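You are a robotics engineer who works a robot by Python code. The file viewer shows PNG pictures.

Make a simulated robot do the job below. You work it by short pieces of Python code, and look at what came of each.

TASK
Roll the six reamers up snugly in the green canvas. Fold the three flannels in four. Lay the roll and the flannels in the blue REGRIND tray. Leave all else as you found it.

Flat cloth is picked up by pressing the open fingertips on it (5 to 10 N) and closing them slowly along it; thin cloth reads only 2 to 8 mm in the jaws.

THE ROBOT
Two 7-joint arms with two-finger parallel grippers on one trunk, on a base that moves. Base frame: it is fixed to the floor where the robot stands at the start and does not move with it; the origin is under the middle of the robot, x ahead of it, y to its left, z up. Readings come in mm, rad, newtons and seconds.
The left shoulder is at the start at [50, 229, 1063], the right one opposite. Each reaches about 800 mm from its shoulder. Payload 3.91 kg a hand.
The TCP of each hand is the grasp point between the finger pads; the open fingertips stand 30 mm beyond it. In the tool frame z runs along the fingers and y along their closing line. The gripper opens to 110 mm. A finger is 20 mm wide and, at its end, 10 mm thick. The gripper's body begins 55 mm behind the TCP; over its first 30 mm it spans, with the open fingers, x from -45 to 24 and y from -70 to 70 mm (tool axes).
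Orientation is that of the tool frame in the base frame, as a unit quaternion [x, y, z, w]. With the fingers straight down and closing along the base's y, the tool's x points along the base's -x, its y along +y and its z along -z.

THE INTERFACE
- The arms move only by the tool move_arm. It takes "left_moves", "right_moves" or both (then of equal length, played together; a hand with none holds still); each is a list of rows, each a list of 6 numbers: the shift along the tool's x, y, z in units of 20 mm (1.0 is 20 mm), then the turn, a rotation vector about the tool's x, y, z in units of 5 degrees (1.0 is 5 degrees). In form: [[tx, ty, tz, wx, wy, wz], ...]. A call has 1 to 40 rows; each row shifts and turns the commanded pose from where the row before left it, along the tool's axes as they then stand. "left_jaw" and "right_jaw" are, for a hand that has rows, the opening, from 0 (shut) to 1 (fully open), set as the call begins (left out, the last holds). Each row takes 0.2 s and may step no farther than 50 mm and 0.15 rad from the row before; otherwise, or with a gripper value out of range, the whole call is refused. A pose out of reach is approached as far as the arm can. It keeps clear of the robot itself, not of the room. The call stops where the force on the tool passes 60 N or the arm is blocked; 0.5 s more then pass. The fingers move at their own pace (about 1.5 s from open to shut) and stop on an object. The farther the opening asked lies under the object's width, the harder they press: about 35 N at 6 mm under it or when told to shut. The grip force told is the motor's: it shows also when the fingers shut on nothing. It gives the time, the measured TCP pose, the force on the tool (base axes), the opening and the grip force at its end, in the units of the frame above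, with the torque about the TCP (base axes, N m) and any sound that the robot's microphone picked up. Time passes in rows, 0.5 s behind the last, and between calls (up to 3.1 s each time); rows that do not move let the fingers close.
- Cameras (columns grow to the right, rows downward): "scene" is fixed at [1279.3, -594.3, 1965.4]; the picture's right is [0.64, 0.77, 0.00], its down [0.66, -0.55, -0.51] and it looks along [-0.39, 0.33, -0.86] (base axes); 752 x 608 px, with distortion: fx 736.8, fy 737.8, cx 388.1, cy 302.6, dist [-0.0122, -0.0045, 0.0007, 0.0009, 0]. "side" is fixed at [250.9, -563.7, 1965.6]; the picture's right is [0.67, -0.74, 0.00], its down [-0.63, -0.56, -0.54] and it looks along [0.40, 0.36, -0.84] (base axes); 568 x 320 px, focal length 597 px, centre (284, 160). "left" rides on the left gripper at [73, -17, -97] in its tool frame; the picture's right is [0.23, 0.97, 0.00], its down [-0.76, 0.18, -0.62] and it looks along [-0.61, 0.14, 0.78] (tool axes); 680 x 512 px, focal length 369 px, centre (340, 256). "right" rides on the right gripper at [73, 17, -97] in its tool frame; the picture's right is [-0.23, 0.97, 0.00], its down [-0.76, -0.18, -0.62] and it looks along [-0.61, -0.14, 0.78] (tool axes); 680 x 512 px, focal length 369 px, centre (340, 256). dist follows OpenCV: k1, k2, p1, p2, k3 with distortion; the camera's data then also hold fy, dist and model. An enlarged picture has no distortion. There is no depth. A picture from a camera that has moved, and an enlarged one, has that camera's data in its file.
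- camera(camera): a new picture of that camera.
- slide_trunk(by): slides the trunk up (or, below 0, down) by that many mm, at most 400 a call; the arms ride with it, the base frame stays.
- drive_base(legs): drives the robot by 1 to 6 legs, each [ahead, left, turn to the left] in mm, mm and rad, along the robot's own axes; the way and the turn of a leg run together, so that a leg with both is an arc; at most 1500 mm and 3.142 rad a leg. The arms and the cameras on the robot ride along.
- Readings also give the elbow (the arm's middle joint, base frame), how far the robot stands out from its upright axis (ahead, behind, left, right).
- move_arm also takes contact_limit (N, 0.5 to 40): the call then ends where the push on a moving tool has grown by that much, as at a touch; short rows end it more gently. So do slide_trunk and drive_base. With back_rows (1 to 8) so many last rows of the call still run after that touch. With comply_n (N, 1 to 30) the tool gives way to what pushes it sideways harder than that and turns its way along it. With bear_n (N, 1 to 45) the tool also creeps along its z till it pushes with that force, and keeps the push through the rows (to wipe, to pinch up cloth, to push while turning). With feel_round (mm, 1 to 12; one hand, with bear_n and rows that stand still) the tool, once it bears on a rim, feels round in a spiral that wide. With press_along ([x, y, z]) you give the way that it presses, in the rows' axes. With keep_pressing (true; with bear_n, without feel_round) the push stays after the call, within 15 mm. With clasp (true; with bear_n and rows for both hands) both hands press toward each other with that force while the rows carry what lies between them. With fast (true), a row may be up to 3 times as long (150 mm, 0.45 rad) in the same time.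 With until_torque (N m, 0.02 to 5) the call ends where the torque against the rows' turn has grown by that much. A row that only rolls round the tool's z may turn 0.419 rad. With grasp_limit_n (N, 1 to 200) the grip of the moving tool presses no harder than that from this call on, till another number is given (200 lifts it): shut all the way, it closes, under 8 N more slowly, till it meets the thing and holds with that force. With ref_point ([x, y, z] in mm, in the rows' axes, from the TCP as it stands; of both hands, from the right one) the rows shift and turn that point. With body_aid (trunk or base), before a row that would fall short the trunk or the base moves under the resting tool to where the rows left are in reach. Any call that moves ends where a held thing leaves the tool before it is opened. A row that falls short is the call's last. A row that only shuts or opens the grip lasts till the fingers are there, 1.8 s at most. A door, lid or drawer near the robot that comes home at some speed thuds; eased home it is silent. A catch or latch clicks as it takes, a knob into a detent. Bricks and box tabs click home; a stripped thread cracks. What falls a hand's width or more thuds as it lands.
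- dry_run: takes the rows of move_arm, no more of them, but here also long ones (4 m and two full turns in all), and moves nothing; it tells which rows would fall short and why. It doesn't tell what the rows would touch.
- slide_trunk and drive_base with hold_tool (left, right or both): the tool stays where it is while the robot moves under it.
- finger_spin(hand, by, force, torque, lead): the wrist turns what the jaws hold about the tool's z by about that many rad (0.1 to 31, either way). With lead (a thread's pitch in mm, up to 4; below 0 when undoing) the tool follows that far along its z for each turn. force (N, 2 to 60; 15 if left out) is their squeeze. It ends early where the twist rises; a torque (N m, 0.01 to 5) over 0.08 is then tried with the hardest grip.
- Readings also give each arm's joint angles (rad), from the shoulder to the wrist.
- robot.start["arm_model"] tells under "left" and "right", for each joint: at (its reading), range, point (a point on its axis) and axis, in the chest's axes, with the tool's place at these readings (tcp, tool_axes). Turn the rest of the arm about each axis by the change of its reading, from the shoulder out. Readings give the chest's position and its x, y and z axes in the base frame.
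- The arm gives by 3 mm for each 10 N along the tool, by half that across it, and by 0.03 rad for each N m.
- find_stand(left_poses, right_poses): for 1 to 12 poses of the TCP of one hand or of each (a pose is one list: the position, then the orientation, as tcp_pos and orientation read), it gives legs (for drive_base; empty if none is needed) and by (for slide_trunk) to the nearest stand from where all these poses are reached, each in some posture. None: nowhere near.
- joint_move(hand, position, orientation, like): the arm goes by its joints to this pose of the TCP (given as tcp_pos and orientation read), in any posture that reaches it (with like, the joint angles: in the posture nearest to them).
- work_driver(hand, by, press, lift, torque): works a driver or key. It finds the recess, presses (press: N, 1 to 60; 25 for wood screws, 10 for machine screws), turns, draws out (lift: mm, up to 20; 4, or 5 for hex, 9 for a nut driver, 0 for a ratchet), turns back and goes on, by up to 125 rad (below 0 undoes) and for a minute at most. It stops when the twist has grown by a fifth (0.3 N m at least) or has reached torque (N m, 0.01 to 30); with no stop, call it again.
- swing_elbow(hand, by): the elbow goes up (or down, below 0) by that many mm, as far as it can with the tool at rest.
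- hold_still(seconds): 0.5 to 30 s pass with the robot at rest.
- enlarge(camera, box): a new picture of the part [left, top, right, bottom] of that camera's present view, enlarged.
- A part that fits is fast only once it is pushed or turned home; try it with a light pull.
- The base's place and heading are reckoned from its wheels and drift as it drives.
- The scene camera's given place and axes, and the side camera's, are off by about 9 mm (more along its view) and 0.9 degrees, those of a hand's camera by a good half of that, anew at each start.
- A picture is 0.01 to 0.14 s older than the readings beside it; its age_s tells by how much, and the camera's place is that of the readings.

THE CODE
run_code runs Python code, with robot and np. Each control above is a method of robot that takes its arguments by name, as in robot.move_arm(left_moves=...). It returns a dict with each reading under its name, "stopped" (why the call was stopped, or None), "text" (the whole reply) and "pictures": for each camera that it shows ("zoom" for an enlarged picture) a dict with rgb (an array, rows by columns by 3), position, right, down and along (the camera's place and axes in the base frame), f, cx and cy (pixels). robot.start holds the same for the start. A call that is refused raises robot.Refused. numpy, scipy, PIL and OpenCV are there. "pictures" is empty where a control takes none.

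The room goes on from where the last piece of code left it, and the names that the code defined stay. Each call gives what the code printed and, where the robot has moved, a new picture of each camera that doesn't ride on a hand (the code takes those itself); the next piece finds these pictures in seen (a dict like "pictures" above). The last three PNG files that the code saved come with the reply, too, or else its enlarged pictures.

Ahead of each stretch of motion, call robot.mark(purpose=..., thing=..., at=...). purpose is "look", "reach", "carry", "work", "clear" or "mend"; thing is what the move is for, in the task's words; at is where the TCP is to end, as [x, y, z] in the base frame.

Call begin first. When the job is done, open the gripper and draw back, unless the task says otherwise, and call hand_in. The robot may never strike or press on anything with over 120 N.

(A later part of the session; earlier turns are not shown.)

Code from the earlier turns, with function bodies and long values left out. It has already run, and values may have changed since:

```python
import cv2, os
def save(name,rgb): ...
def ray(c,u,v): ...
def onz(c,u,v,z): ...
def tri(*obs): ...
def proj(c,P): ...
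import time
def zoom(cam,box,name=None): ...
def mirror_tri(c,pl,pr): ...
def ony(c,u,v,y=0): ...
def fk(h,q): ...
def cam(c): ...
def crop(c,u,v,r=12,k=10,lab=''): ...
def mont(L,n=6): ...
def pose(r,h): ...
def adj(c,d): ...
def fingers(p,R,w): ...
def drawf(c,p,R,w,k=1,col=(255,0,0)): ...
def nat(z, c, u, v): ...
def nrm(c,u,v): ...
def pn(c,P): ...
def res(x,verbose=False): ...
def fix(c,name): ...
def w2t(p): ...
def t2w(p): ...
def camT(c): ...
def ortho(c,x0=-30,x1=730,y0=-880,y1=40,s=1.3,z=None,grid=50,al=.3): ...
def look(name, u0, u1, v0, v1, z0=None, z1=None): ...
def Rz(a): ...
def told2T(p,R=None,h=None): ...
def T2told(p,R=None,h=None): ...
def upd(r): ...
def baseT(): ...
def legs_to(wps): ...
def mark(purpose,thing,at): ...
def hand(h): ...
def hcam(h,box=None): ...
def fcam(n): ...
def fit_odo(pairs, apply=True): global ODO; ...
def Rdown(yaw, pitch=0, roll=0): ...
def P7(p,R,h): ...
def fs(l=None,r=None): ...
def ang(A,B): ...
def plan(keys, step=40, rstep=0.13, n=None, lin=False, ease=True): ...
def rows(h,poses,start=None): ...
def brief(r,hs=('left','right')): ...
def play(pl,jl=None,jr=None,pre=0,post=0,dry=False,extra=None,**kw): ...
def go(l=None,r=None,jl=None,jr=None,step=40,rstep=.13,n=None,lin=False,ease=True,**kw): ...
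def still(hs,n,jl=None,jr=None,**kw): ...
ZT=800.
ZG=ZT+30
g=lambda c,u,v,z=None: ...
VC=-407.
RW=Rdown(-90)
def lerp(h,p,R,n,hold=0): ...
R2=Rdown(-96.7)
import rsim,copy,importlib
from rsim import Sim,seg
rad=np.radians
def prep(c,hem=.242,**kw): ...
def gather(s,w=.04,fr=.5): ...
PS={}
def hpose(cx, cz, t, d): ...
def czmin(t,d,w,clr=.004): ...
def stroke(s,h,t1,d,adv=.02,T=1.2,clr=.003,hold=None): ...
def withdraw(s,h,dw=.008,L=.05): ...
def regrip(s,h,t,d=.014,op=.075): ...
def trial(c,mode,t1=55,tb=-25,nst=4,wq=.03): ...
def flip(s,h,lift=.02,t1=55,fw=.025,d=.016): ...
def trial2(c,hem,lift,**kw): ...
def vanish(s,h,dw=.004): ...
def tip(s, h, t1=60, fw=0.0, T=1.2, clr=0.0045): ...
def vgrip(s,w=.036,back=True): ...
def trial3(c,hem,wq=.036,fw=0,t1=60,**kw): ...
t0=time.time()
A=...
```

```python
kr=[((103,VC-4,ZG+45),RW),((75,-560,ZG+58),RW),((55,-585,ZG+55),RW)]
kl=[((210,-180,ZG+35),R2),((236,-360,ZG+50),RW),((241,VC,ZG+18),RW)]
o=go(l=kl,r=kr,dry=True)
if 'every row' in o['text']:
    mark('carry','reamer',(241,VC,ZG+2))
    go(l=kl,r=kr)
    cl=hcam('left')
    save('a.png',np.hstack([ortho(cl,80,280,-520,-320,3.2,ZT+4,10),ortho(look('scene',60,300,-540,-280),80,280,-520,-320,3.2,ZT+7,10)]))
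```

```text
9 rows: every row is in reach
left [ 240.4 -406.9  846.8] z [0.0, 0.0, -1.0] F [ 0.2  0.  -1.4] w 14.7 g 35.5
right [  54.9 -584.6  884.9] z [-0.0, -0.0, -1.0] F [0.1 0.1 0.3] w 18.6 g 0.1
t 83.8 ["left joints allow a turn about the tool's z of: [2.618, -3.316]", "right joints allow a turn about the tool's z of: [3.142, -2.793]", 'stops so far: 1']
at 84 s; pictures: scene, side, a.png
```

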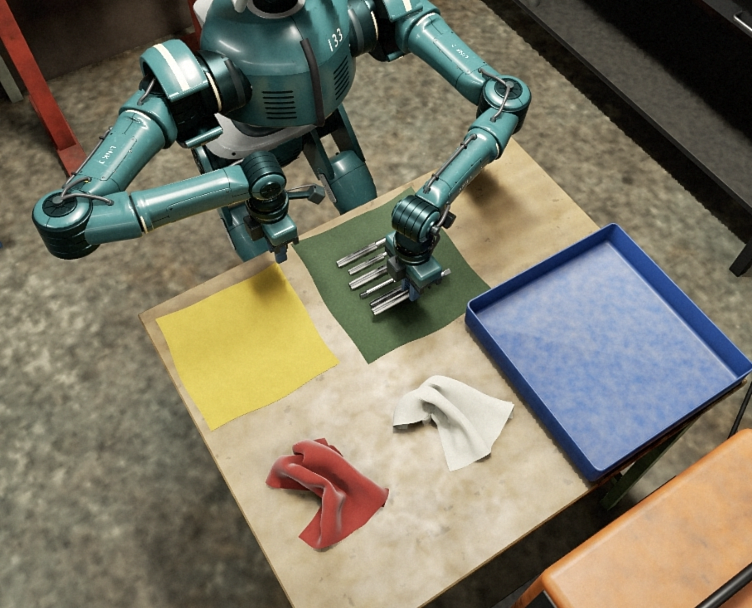

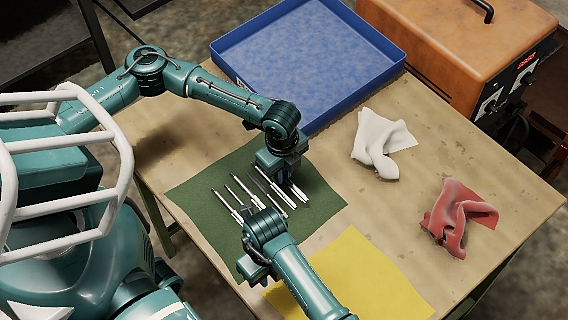

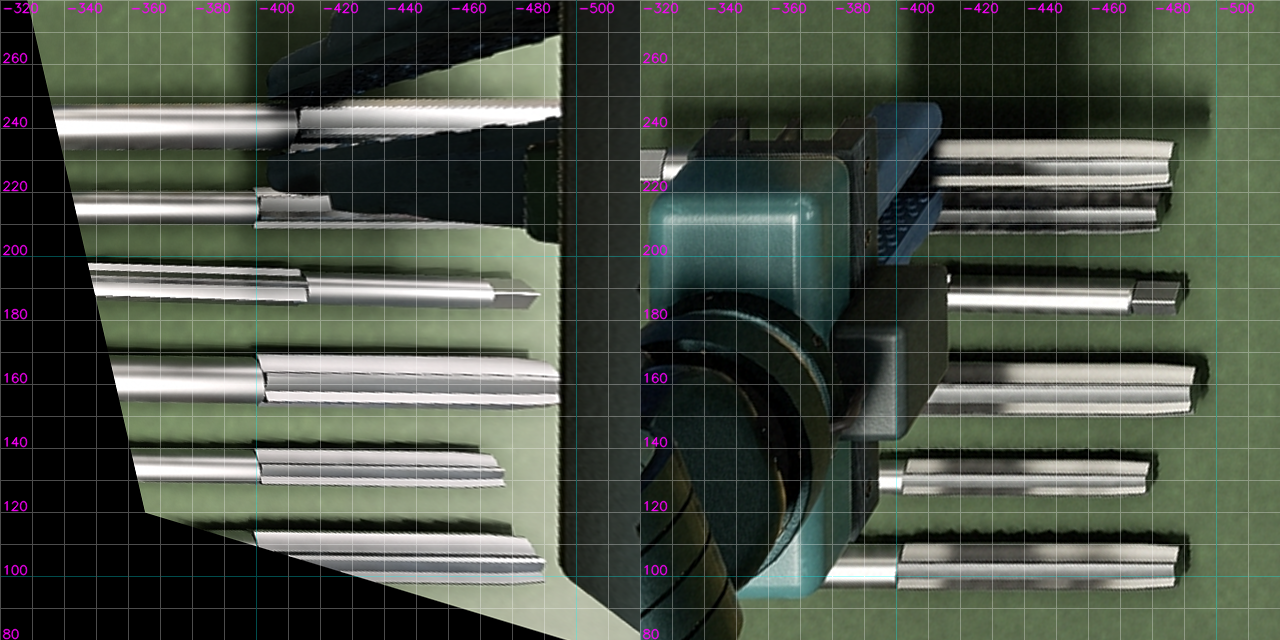

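```python
mark('work','reamers',(181,VC,831))
go(l=[((242,VC,833),RW),((236,VC,831.5),RW),((205,VC,831.5),RW)],step=[12,7,7])
cl=hcam('left');sv=look('scene',0,330,-560,-250)
save('a.png',np.hstack([ortho(cl,80,280,-520,-320,3.2,ZT+4,10),ortho(sv,0,320,-570,-250,2,ZT+7,10)]))
```

```text
left [ 206.2 -406.9  831.9] z [0.0, 0.0, -1.0] F [ 1.2  0.2 -1.6] w 14.7 g 35.2
t 85.9 ["left joints allow a turn about the tool's z of: [2.618, -3.316]", 'stops so far: 1']
at 86 s; pictures: scene, side, a.png
```

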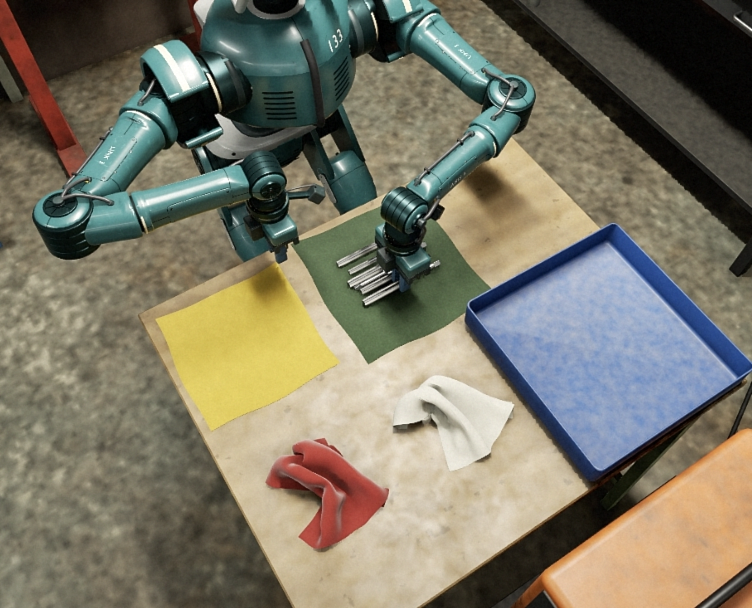

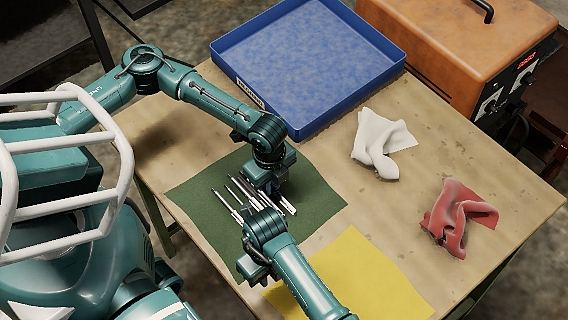

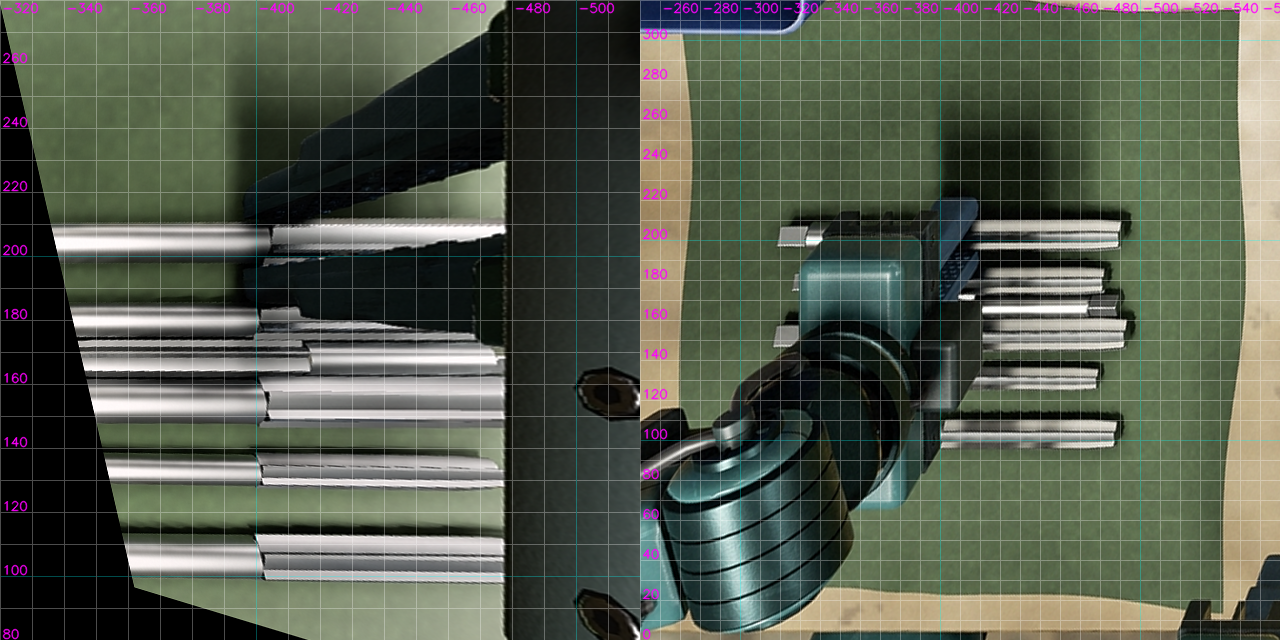

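```python
go(l=[((180,VC,831.5),RW),((179.5,VC,830),RW)],step=7)
still(['left'],2,jl=20)
cl=hcam('left');sv=look('scene',0,330,-560,-250)
zz=look('scene',90,200,-510,-440)
save('a.png',np.hstack([ortho(cl,80,280,-520,-320,3.2,ZT+4,10),ortho(sv,0,320,-570,-250,2,ZT+7,10)]));save('b.png',zz['rgb'])
```

```text
left [ 179.  -406.5  830.6] z [-0.0, -0.0, -1.0] F [ 1.7 -0.2 -0.5] w 14.7 g 34.9
t 87.3 ["left joints allow a turn about the tool's z of: [2.793, -3.142]", 'stops so far: 1']
left [ 178.7 -406.7  830.4] z [-0.0, -0.0, -1.0] F [0.2 0.1 0. ] w 19.5 g 0.0
t 87.8 ["left joints allow a turn about the tool's z of: [2.793, -3.142]", 'stops so far: 1']
at 88 s; pictures: scene, side, a.png, b.png
```

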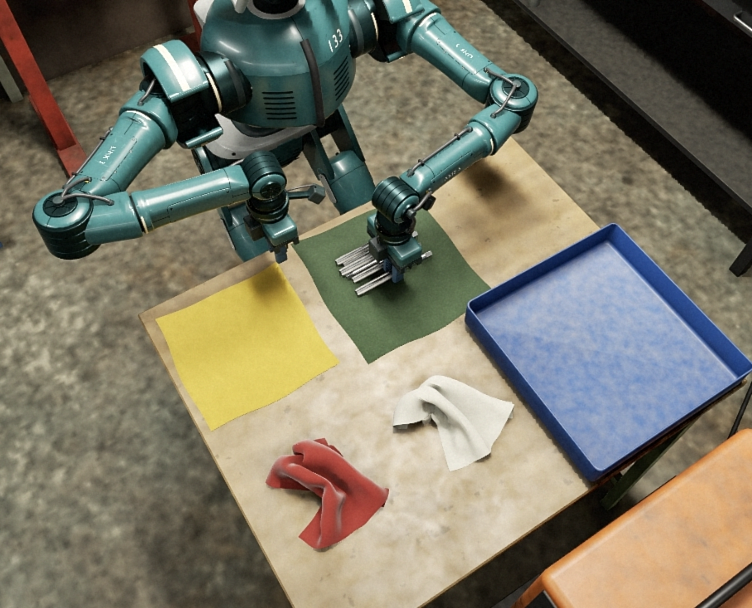

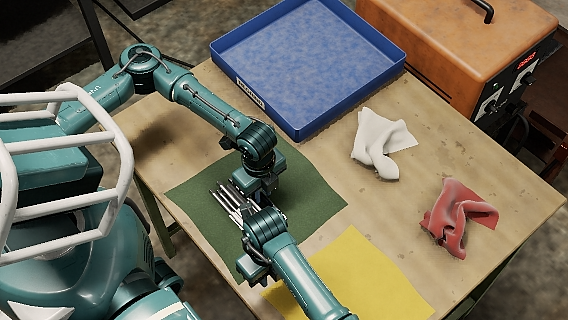

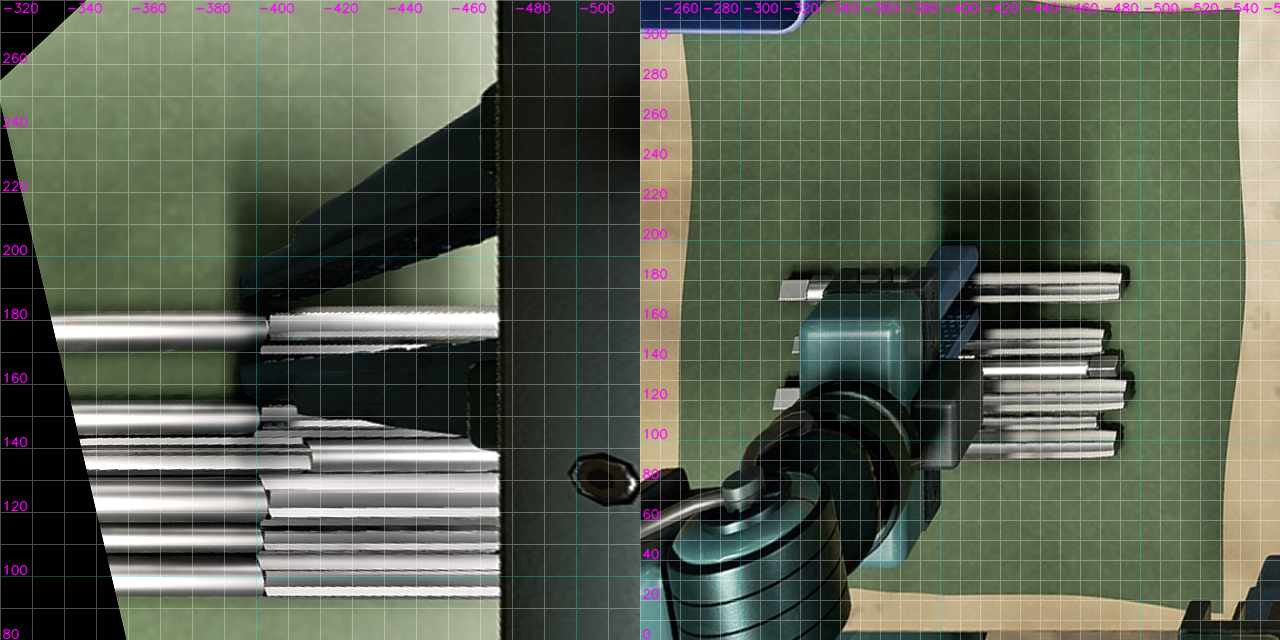

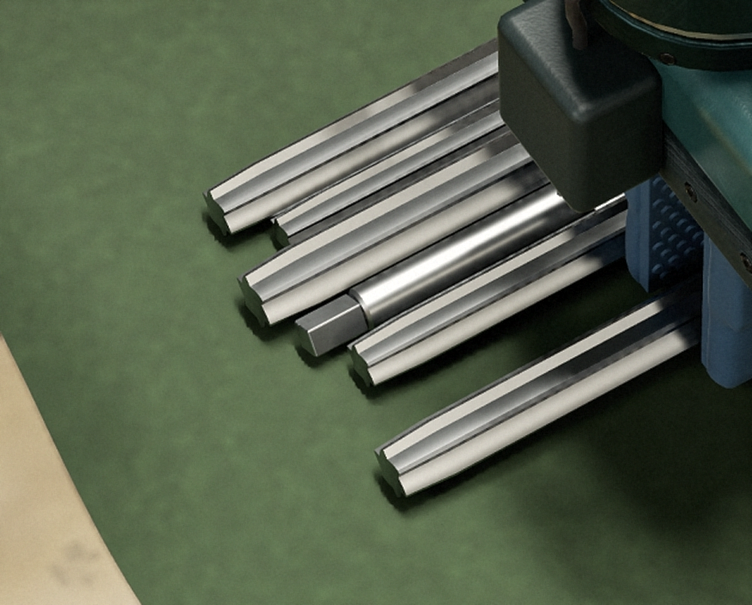

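```python
mark('reach','reamers',(137,VC,829))
go(l=[((178,VC,852),RW)],step=20,ease=False)
go(l=[((165,VC,857),RW),((137.5,VC,857),RW),((137.5,VC,829),RW)],jl=108,step=[5,7,14])
mark('work','reamers',(137,VC,829))
still(['left'],3,jl=76)
still(['left'],3,jl=58)
cl=hcam('left');zz=look('scene',80,200,-510,-440)
save('a.png',np.hstack([cv2.resize(cl['rgb'],(804,605)),zz['rgb']]))
```

```text
left [ 178.3 -406.9  852. ] z [-0.0, 0.0, -1.0] F [ 0.3  0.1 -0.2] w 19.5 g 0.0
t 88.6 ["left joints allow a turn about the tool's z of: [2.793, -3.142]", 'stops so far: 1']
left [ 137.2 -407.1  828.6] z [0.0, -0.0, -1.0] F [ 0.3 -0.1  0.2] w 108.0 g 0.0
t 91.3 ["left joints allow a turn about the tool's z of: [2.967, -3.142]", 'stops so far: 1']
left [ 137.2 -407.1  828.3] z [0.0, -0.0, -1.0] F [-0.   0.2 -0.6] w 76.8 g 3.0
t 92.4 ["left joints allow a turn about the tool's z of: [2.967, -3.142]", 'stops so far: 1']
left [ 137.5 -407.1  828.1] z [0.0, -0.0, -1.0] F [ 0.6  0.2 -1.2] w 60.3 g 10.1
t 93.6 ["left joints allow a turn about the tool's z of: [2.967, -3.142]", 'stops so far: 1']
at 94 s; pictures: scene, side, a.png
```

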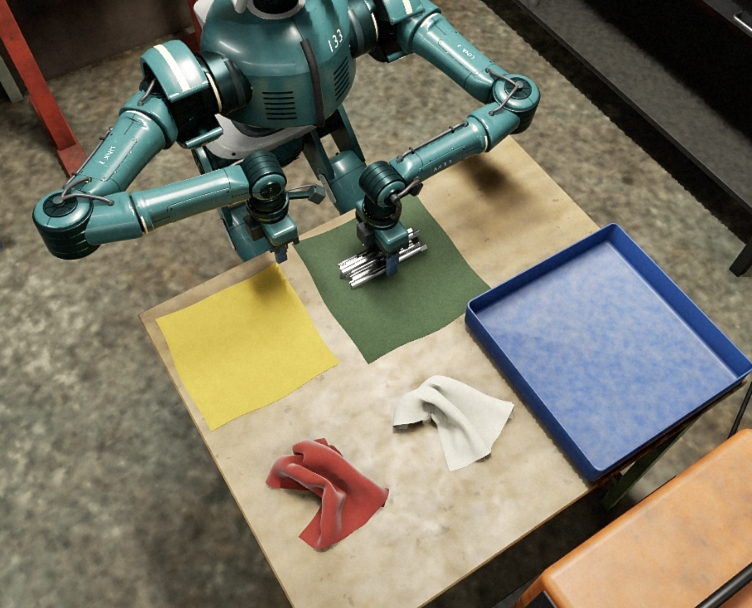

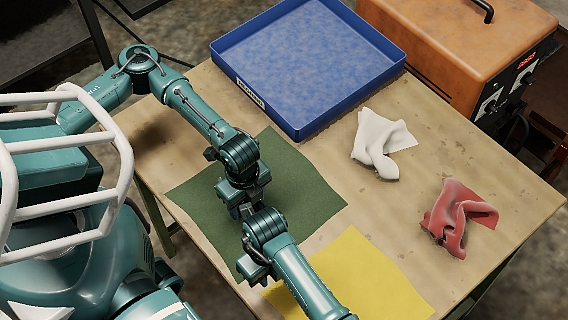

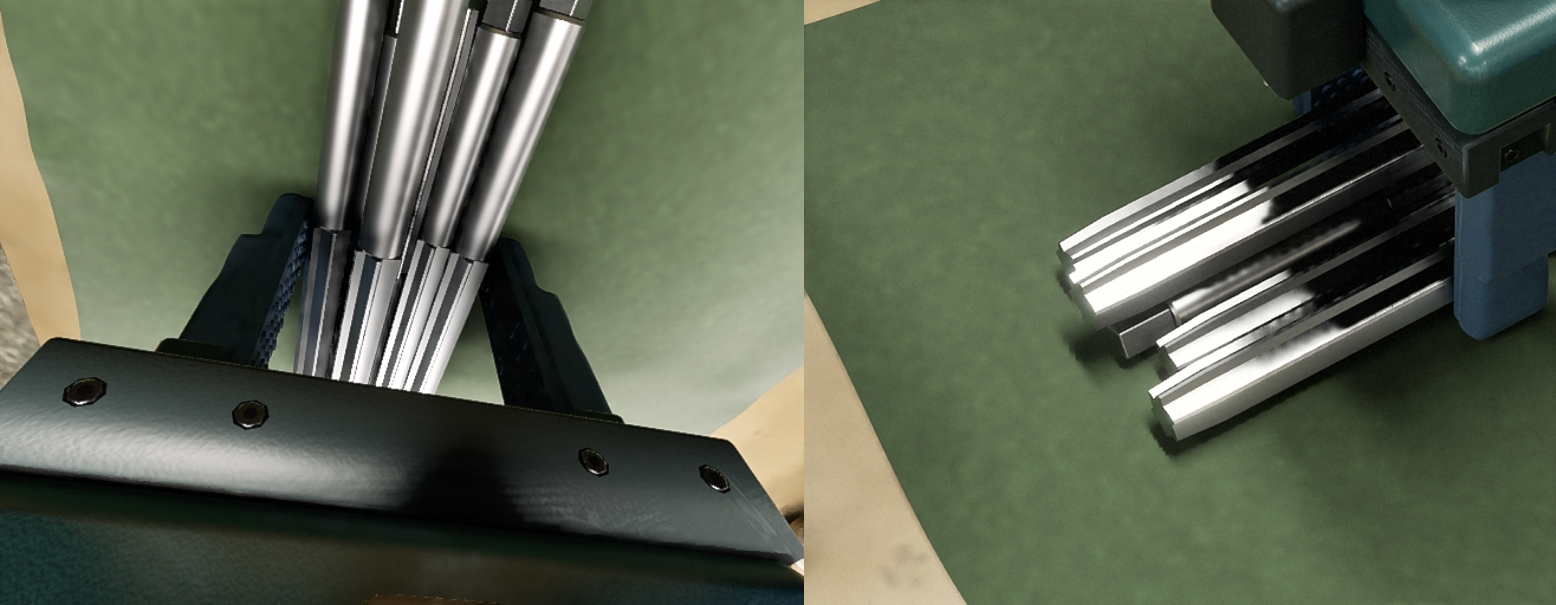

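```python
still(['left'],3,jl=46)
cl=hcam('left');zz=look('scene',80,200,-510,-440)
a=np.hstack([cv2.resize(cl['rgb'],(804,605)),zz['rgb']])
save('a.png',a)
```

```text
left [ 137.8 -407.1  828.4] z [0.0, -0.0, -1.0] F [ 1.7 -0.4 -1.4] w 48.0 g 5.9
t 95.2 ["left joints allow a turn about the tool's z of: [2.967, -3.142]", 'stops so far: 1']
at 95 s; pictures: scene, side, a.png
```

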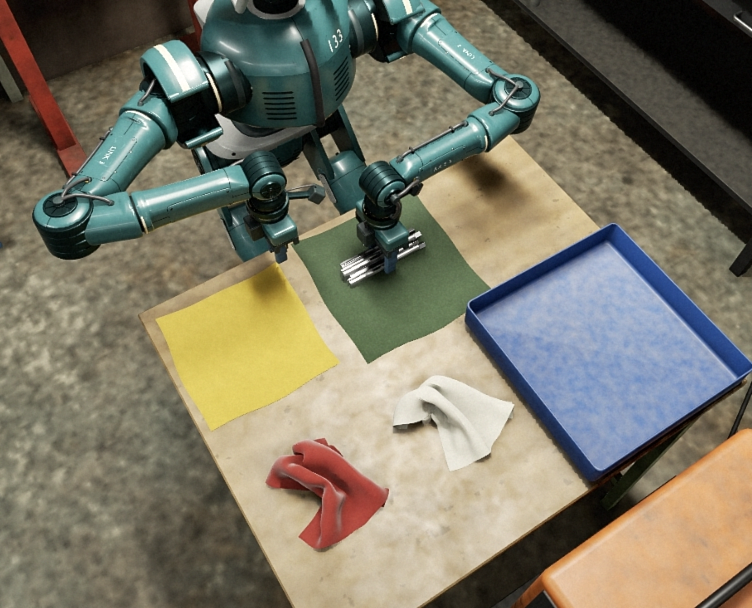

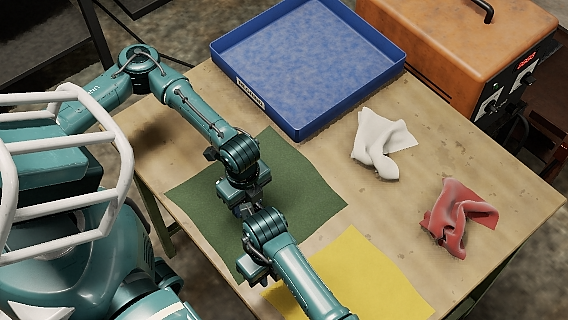

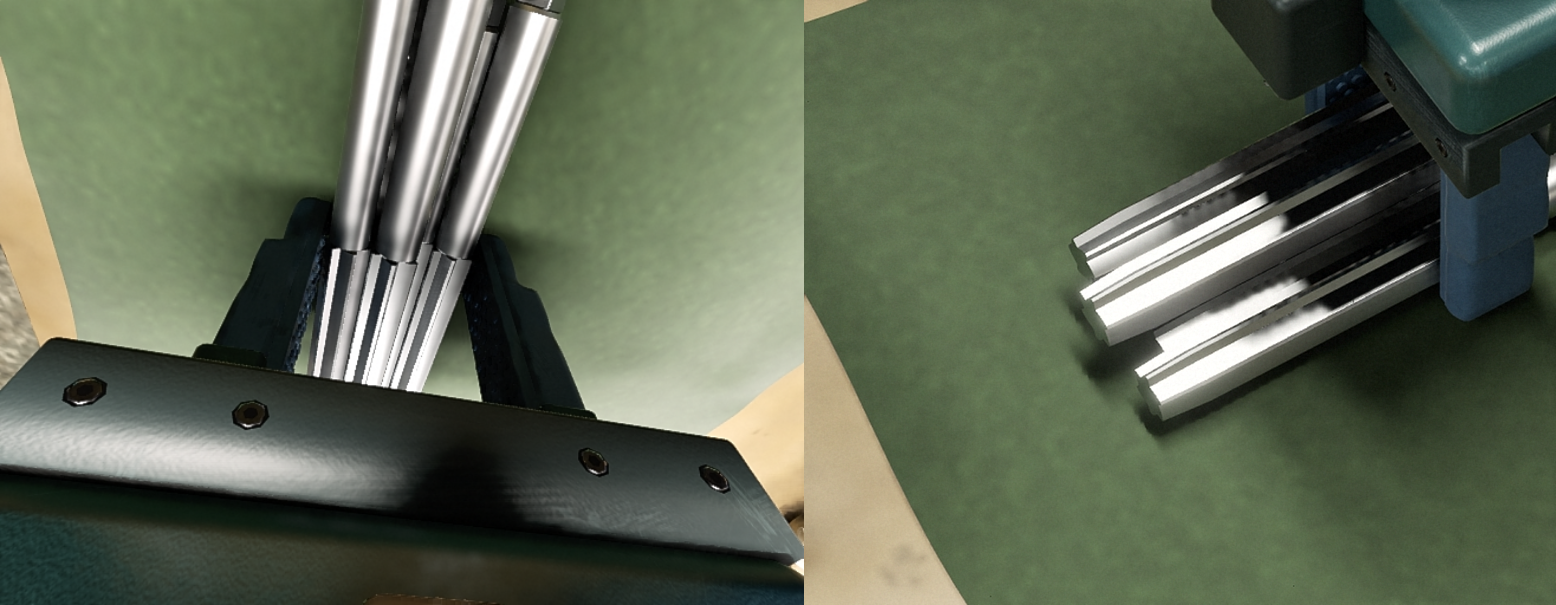

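```python
z1=zoom('scene',[330,250,380,295]);z2=zoom('scene',[390,220,440,265])
f=lambda z:(255*(z['rgb']/255.)**.6)
save('a.png',np.hstack([f(z1),f(z2)]))
```

```text
at 95 s; pictures: a.png
```

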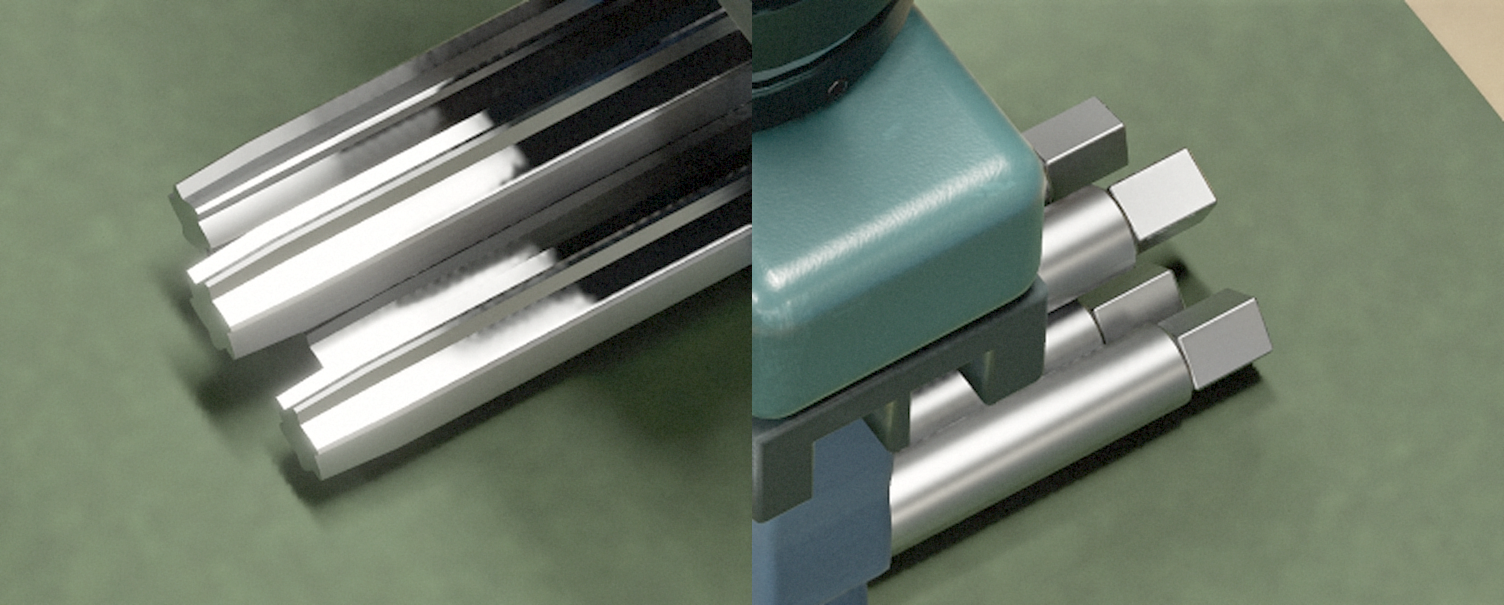

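```python
def tipped(uf,th,w,zt=798.4,v=VC):
    R=Rdown(-90,0,th);return (np.array([uf,v,zt+8*np.sin(np.radians(th))])-R@[0,w/2,30],R)
mark('work','reamers',tipped(161.8,12,48)[0])
go(l=[tipped(161.8,6,48),tipped(161.8,11.5,48)],n=4,ease=False)
still(['left'],3,jl=36)
cl=hcam('left');z1=zoom('scene',[330,250,380,295]);z2=zoom('scene',[390,220,440,265])
save('a.png',np.hstack([f(z1),f(z2)]));save('b.png',f(cl))
```

```text
left [ 144.  -407.1  834.5] z [-0.2, -0.01, -0.98] F [ 0.4 -0.6 -2.3] w 47.4 g 3.0
t 96.4 ["left joints allow a turn about the tool's z of: [2.793, -3.142]", 'stops so far: 1']
left [ 144.1 -407.4  835.2] z [-0.2, 0.0, -0.98] F [1.8 0.3 0.4] w 36.9 g 2.4
t 97.4 ["left joints allow a turn about the tool's z of: [2.793, -3.142]", 'stops so far: 1']
at 98 s; pictures: scene, side, a.png, b.png
```

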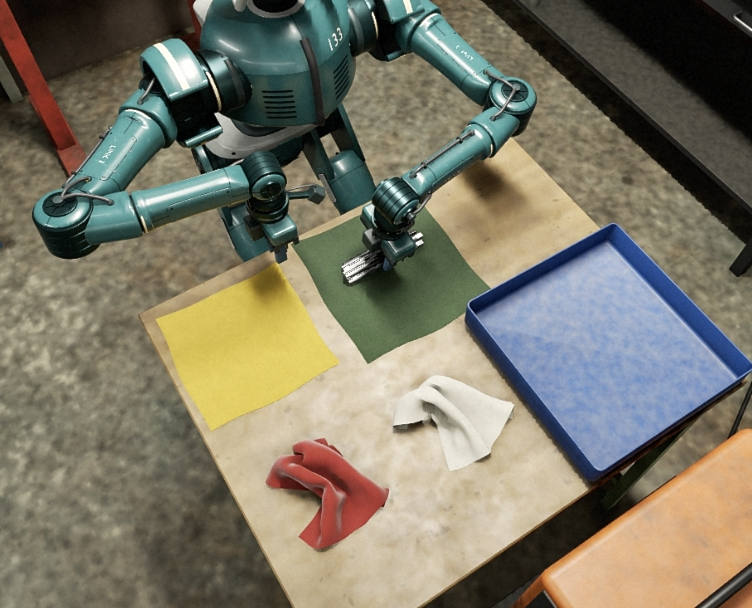

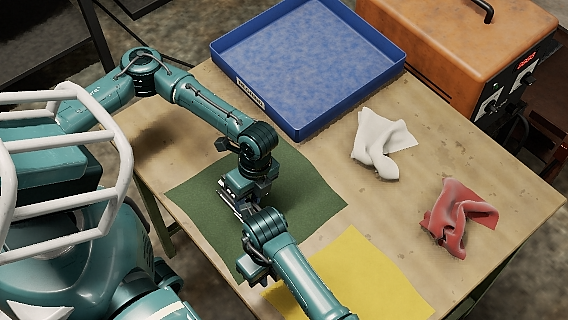

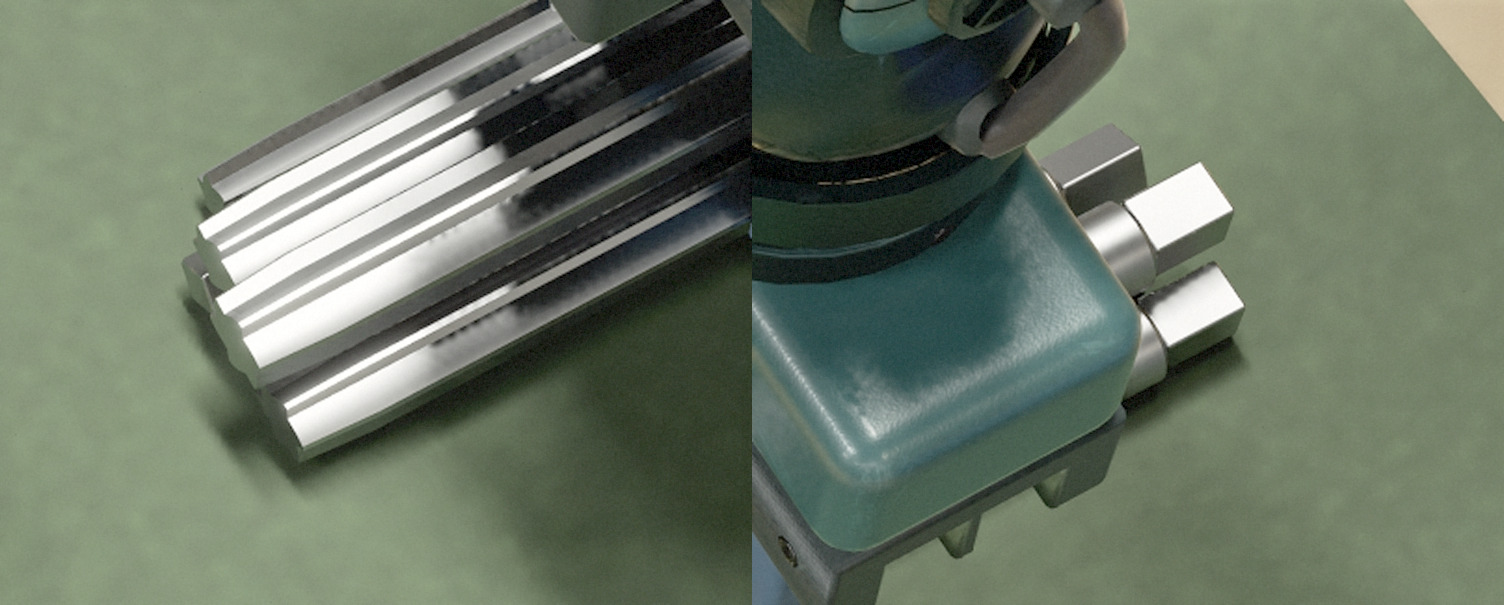

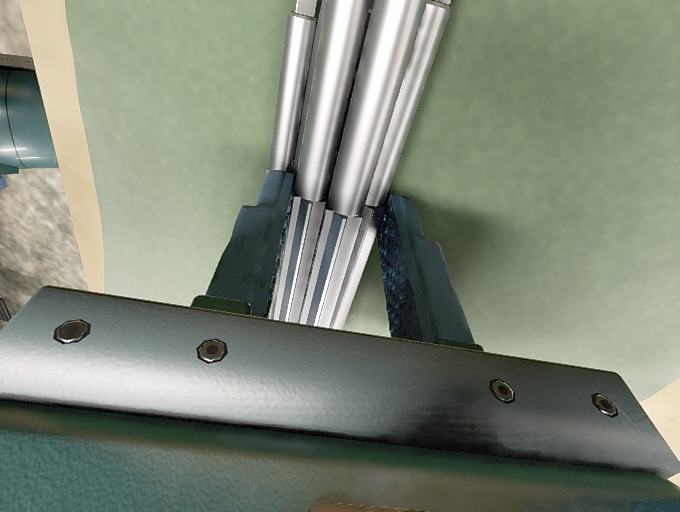

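```python
mark('clear','reamers',(140,VC,870))
still(['left'],2,jl=52)
z1=zoom('scene',[330,250,380,295])
p,R=hand('left')
VL,VR=VC+78,VC-78
kl=[(p+[6,0,38],Rdown(-90,0,8)),((75,VL-10,ZG+35),RW),((44,VL,ZG+12),RW)]
kr=[((53,-570,ZG+52),RW),((46,VR-15,ZG+35),RW),((44,VR,ZG+18),RW)]
o=go(l=kl,r=kr,dry=True)
save('a.png',f(z1))
```

```text
left [ 143.7 -407.5  835.3] z [-0.2, 0.0, -0.98] F [0.4 0.  0.1] w 51.6 g 0.1
t 99.4 ["left joints allow a turn about the tool's z of: [2.793, -3.142]", 'stops so far: 1']
6 rows: every row is in reach
at 99 s; pictures: scene, side, a.png
```

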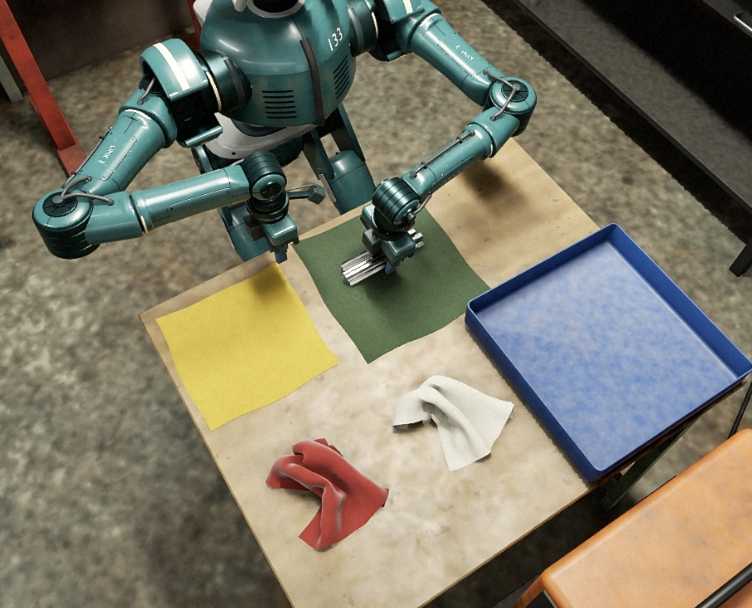

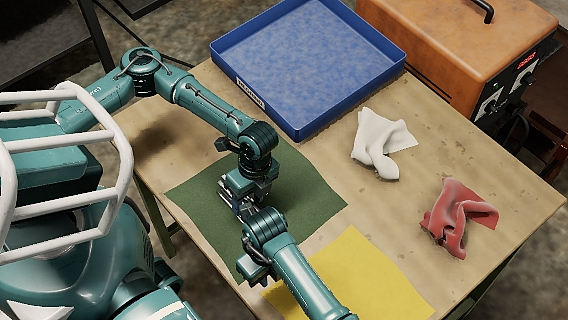

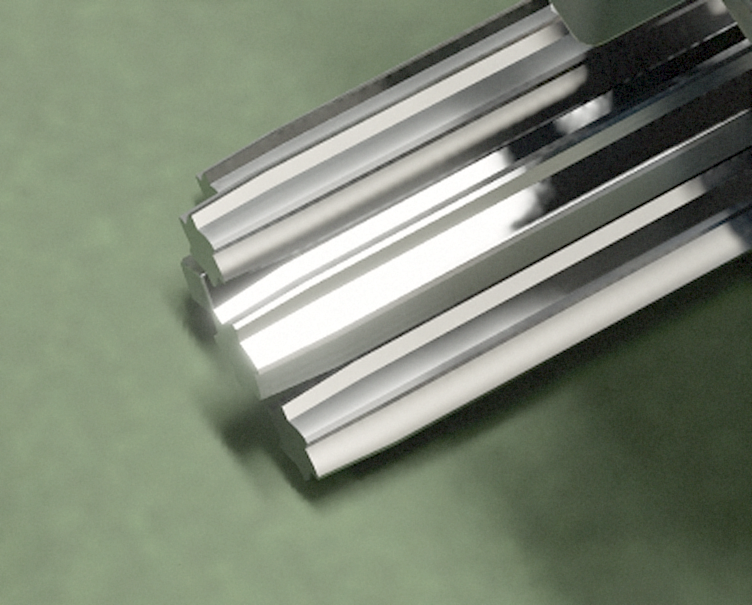

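```python
mark('reach','green canvas',(44,VC,830))
go(l=kl,r=kr,jr=28,step=[22,35,25])
cl=hcam('left');cr=hcam('right')
save('a.png',np.hstack([ortho(cl,-20,180,-440,-240,3.2,ZT-3,10),ortho(cr,-20,180,-590,-390,3.2,ZT+3,10)]))
sv=look('scene',0,330,-560,-250);save('b.png',ortho(sv,0,330,-570,-250,2.5,ZT+1,10))
```

```text
left [  44.3 -327.9  841.9] z [-0.0, -0.01, -1.0] F [0.5 0.1 0.3] w 51.6 g 0.1
right [  44.1 -485.5  848.6] z [0.0, 0.0, -1.0] F [-0.1 -0.1  0.1] w 27.6 g 0.0
t 101.4 ["left joints allow a turn about the tool's z of: [3.142, -2.793]", "right joints allow a turn about the tool's z of: [2.793, -3.142]", 'stops so far: 1']
at 101 s; pictures: scene, side, a.png, b.png
```

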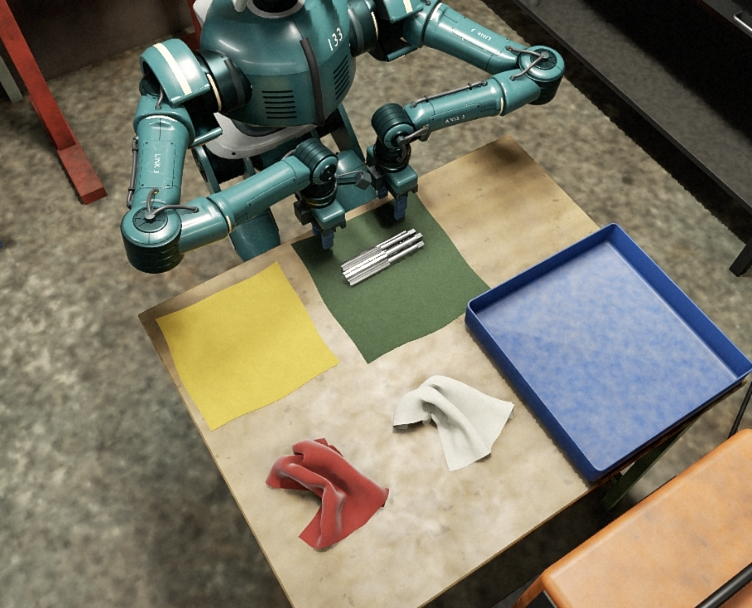

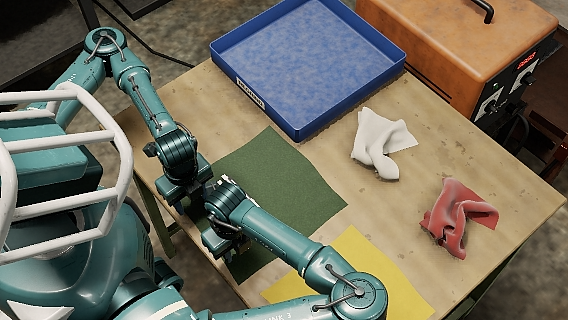

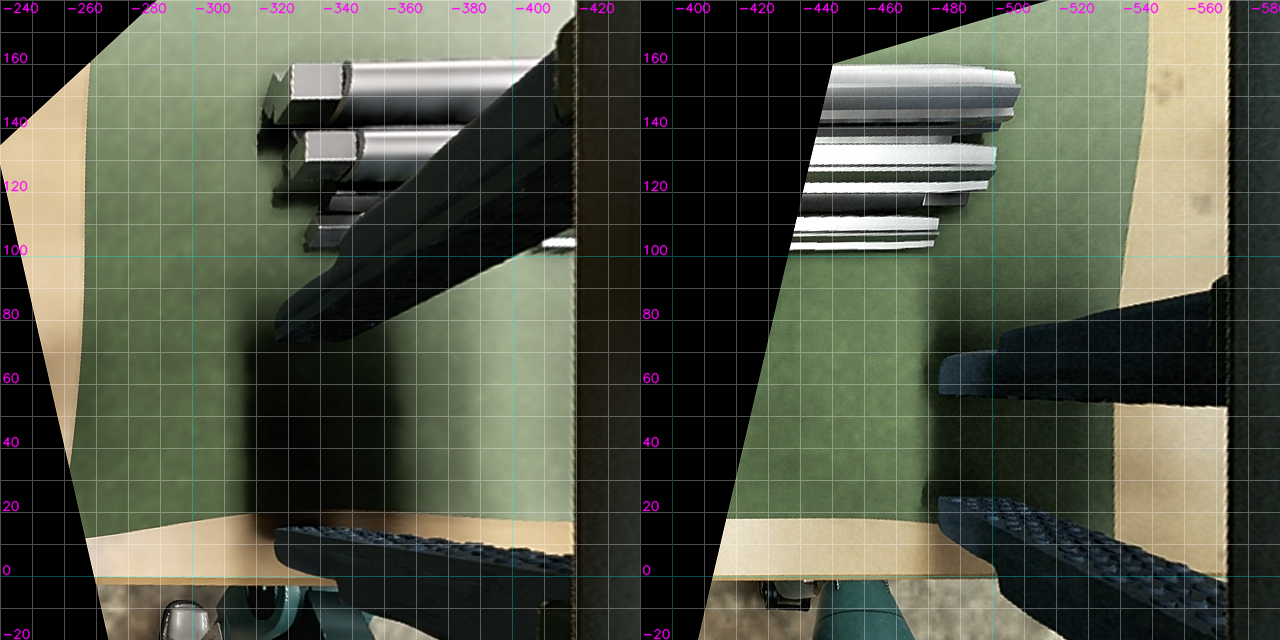

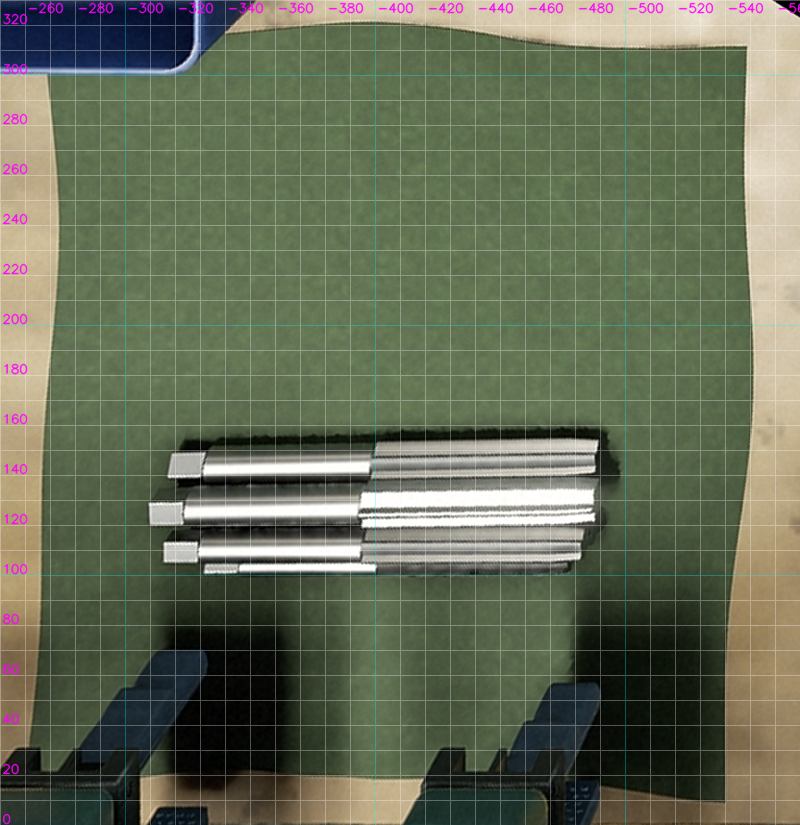

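```python
ZC={'left':827.,'right':833.}
go(l=[((42.5,VL,ZC['left']+2),RW)],r=[((38.5,VR,ZC['right']+2),RW)],jl=28,n=4,ease=False)
still(['left','right'],4,bear_n=7)
mark('work','green canvas',(54,VC,830))
sh=[[0,.14,0,0,0,0]]*5+[[0]*6]*2
r=upd(robot.move_arm(left_moves=sh,right_moves=sh,left_jaw=0,right_jaw=0,bear_n=7,grasp_limit_n=35));brief(r)
cl=hcam('left');cr=hcam('right');sv=look('scene',0,200,-560,-250)
save('a.png',np.hstack([f(cl),f(cr)]));save('b.png',f(sv))
```

```text
left [  42.3 -329.4  829. ] z [0.0, 0.0, -1.0] F [0.5 0.3 0.5] w 27.6 g 0.1
right [  38.8 -484.4  834.4] z [-0.0, -0.0, -1.0] F [ 0.  -0.2  0.4] w 27.6 g 0.0
t 102.7 ["left joints allow a turn about the tool's z of: [3.142, -2.967]", "right joints allow a turn about the tool's z of: [2.793, -3.142]", 'stops so far: 1']
left [  42.3 -329.5  828.7] z [0.0, 0.0, -1.0] F [0.9 1.1 8.5] w 27.6 g 0.0
right [  38.8 -484.5  832.4] z [0.0, -0.0, -1.0] F [ 0.  -1.3  8.7] w 27.6 g 0.0
t 103.6 ["left joints allow a turn about the tool's z of: [3.142, -2.967]", "right joints allow a turn about the tool's z of: [2.793, -3.142]", 'stops so far: 1']
left [  55.9 -329.5  828.7] z [-0.0, 0.0, -1.0] F [-1.4 -0.3  5.3] w 0.0 g 24.2
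right [  52.2 -484.8  832.7] z [-0.0, 0.0, -1.0] F [-2.   0.1  7.8] w 0.0 g 1.6
t 105.3 ["left joints allow a turn about the tool's z of: [3.142, -2.967]", "right joints allow a turn about the tool's z of: [2.793, -3.142]", 'stops so far: 1']
at 105 s; pictures: scene, side, a.png, b.png
```

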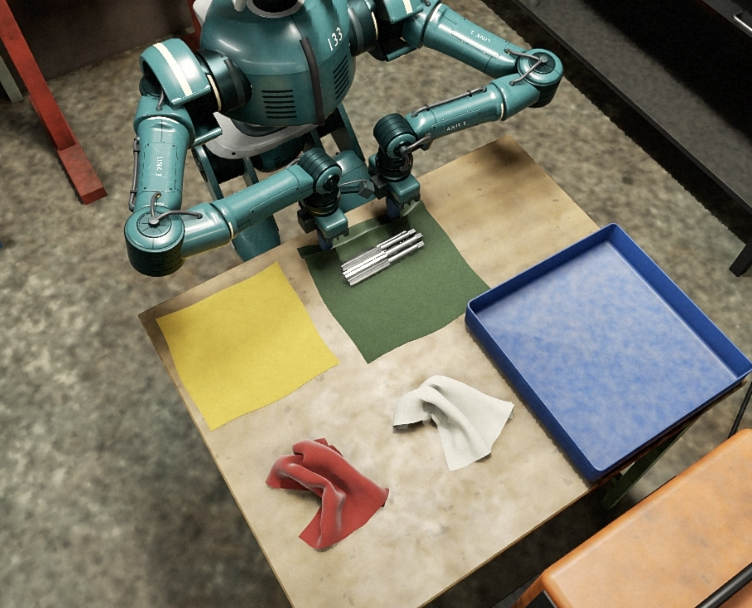

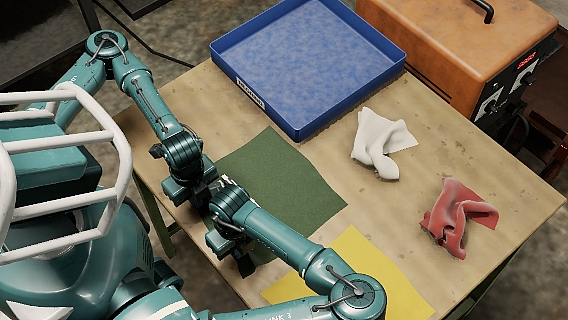

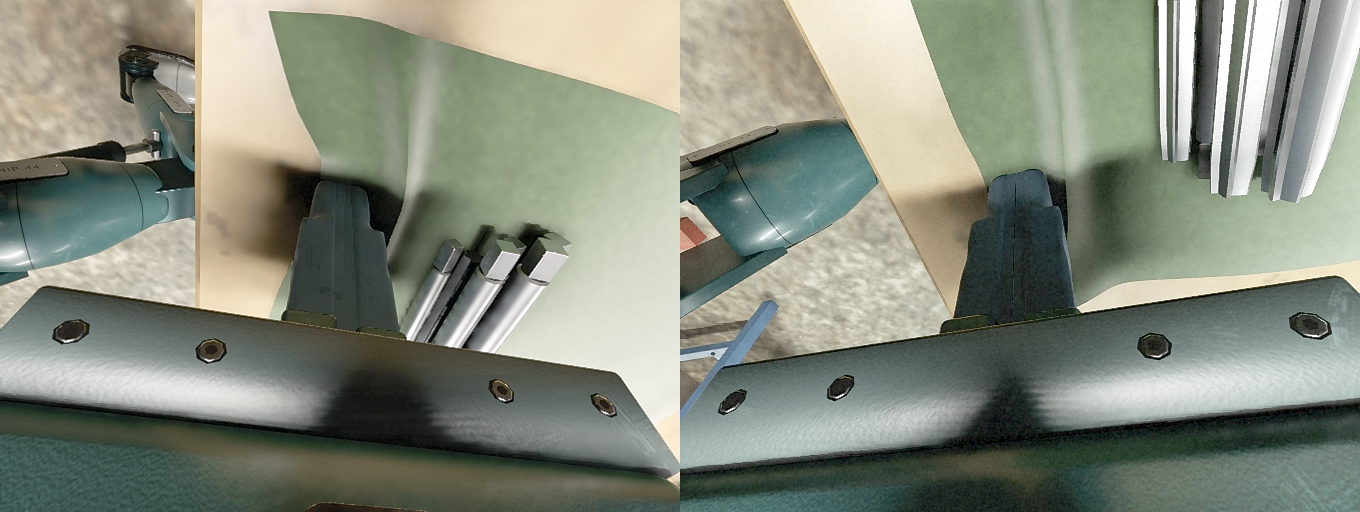

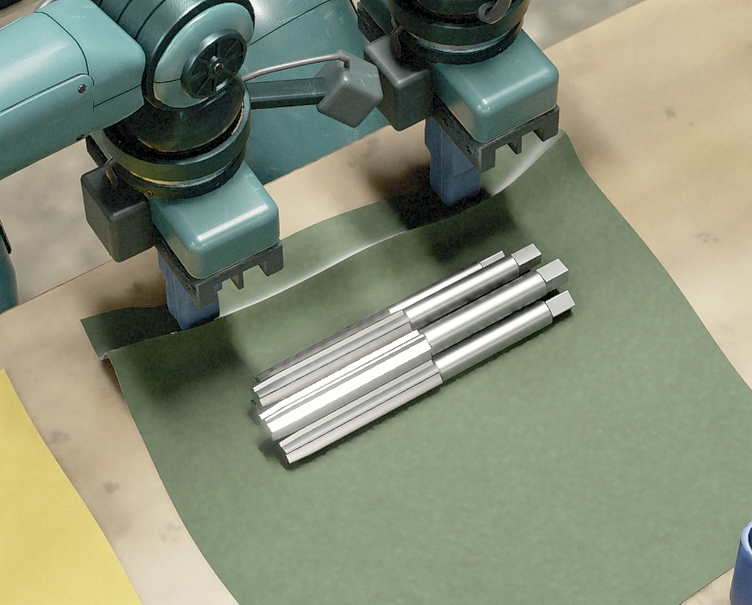

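```python
z1=look('scene',20,110,-560,-470,ZT,ZT+20);z2=look('scene',20,110,-330,-250,ZT,ZT+20)
z3=hcam('left',[240,0,480,200]);z4=hcam('right',[280,200,520,340])
save('a.png',np.hstack([f(z1),f(z2)]));save('b.png',np.hstack([f(z3),f(z4)]))
save('c.png',np.hstack([ortho(cl,-20,180,-440,-240,3.2,ZT-1,10),ortho(cr,-20,180,-590,-390,3.2,ZT+3,10)]))
```

```text
at 105 s; pictures: a.png, b.png, c.png
```

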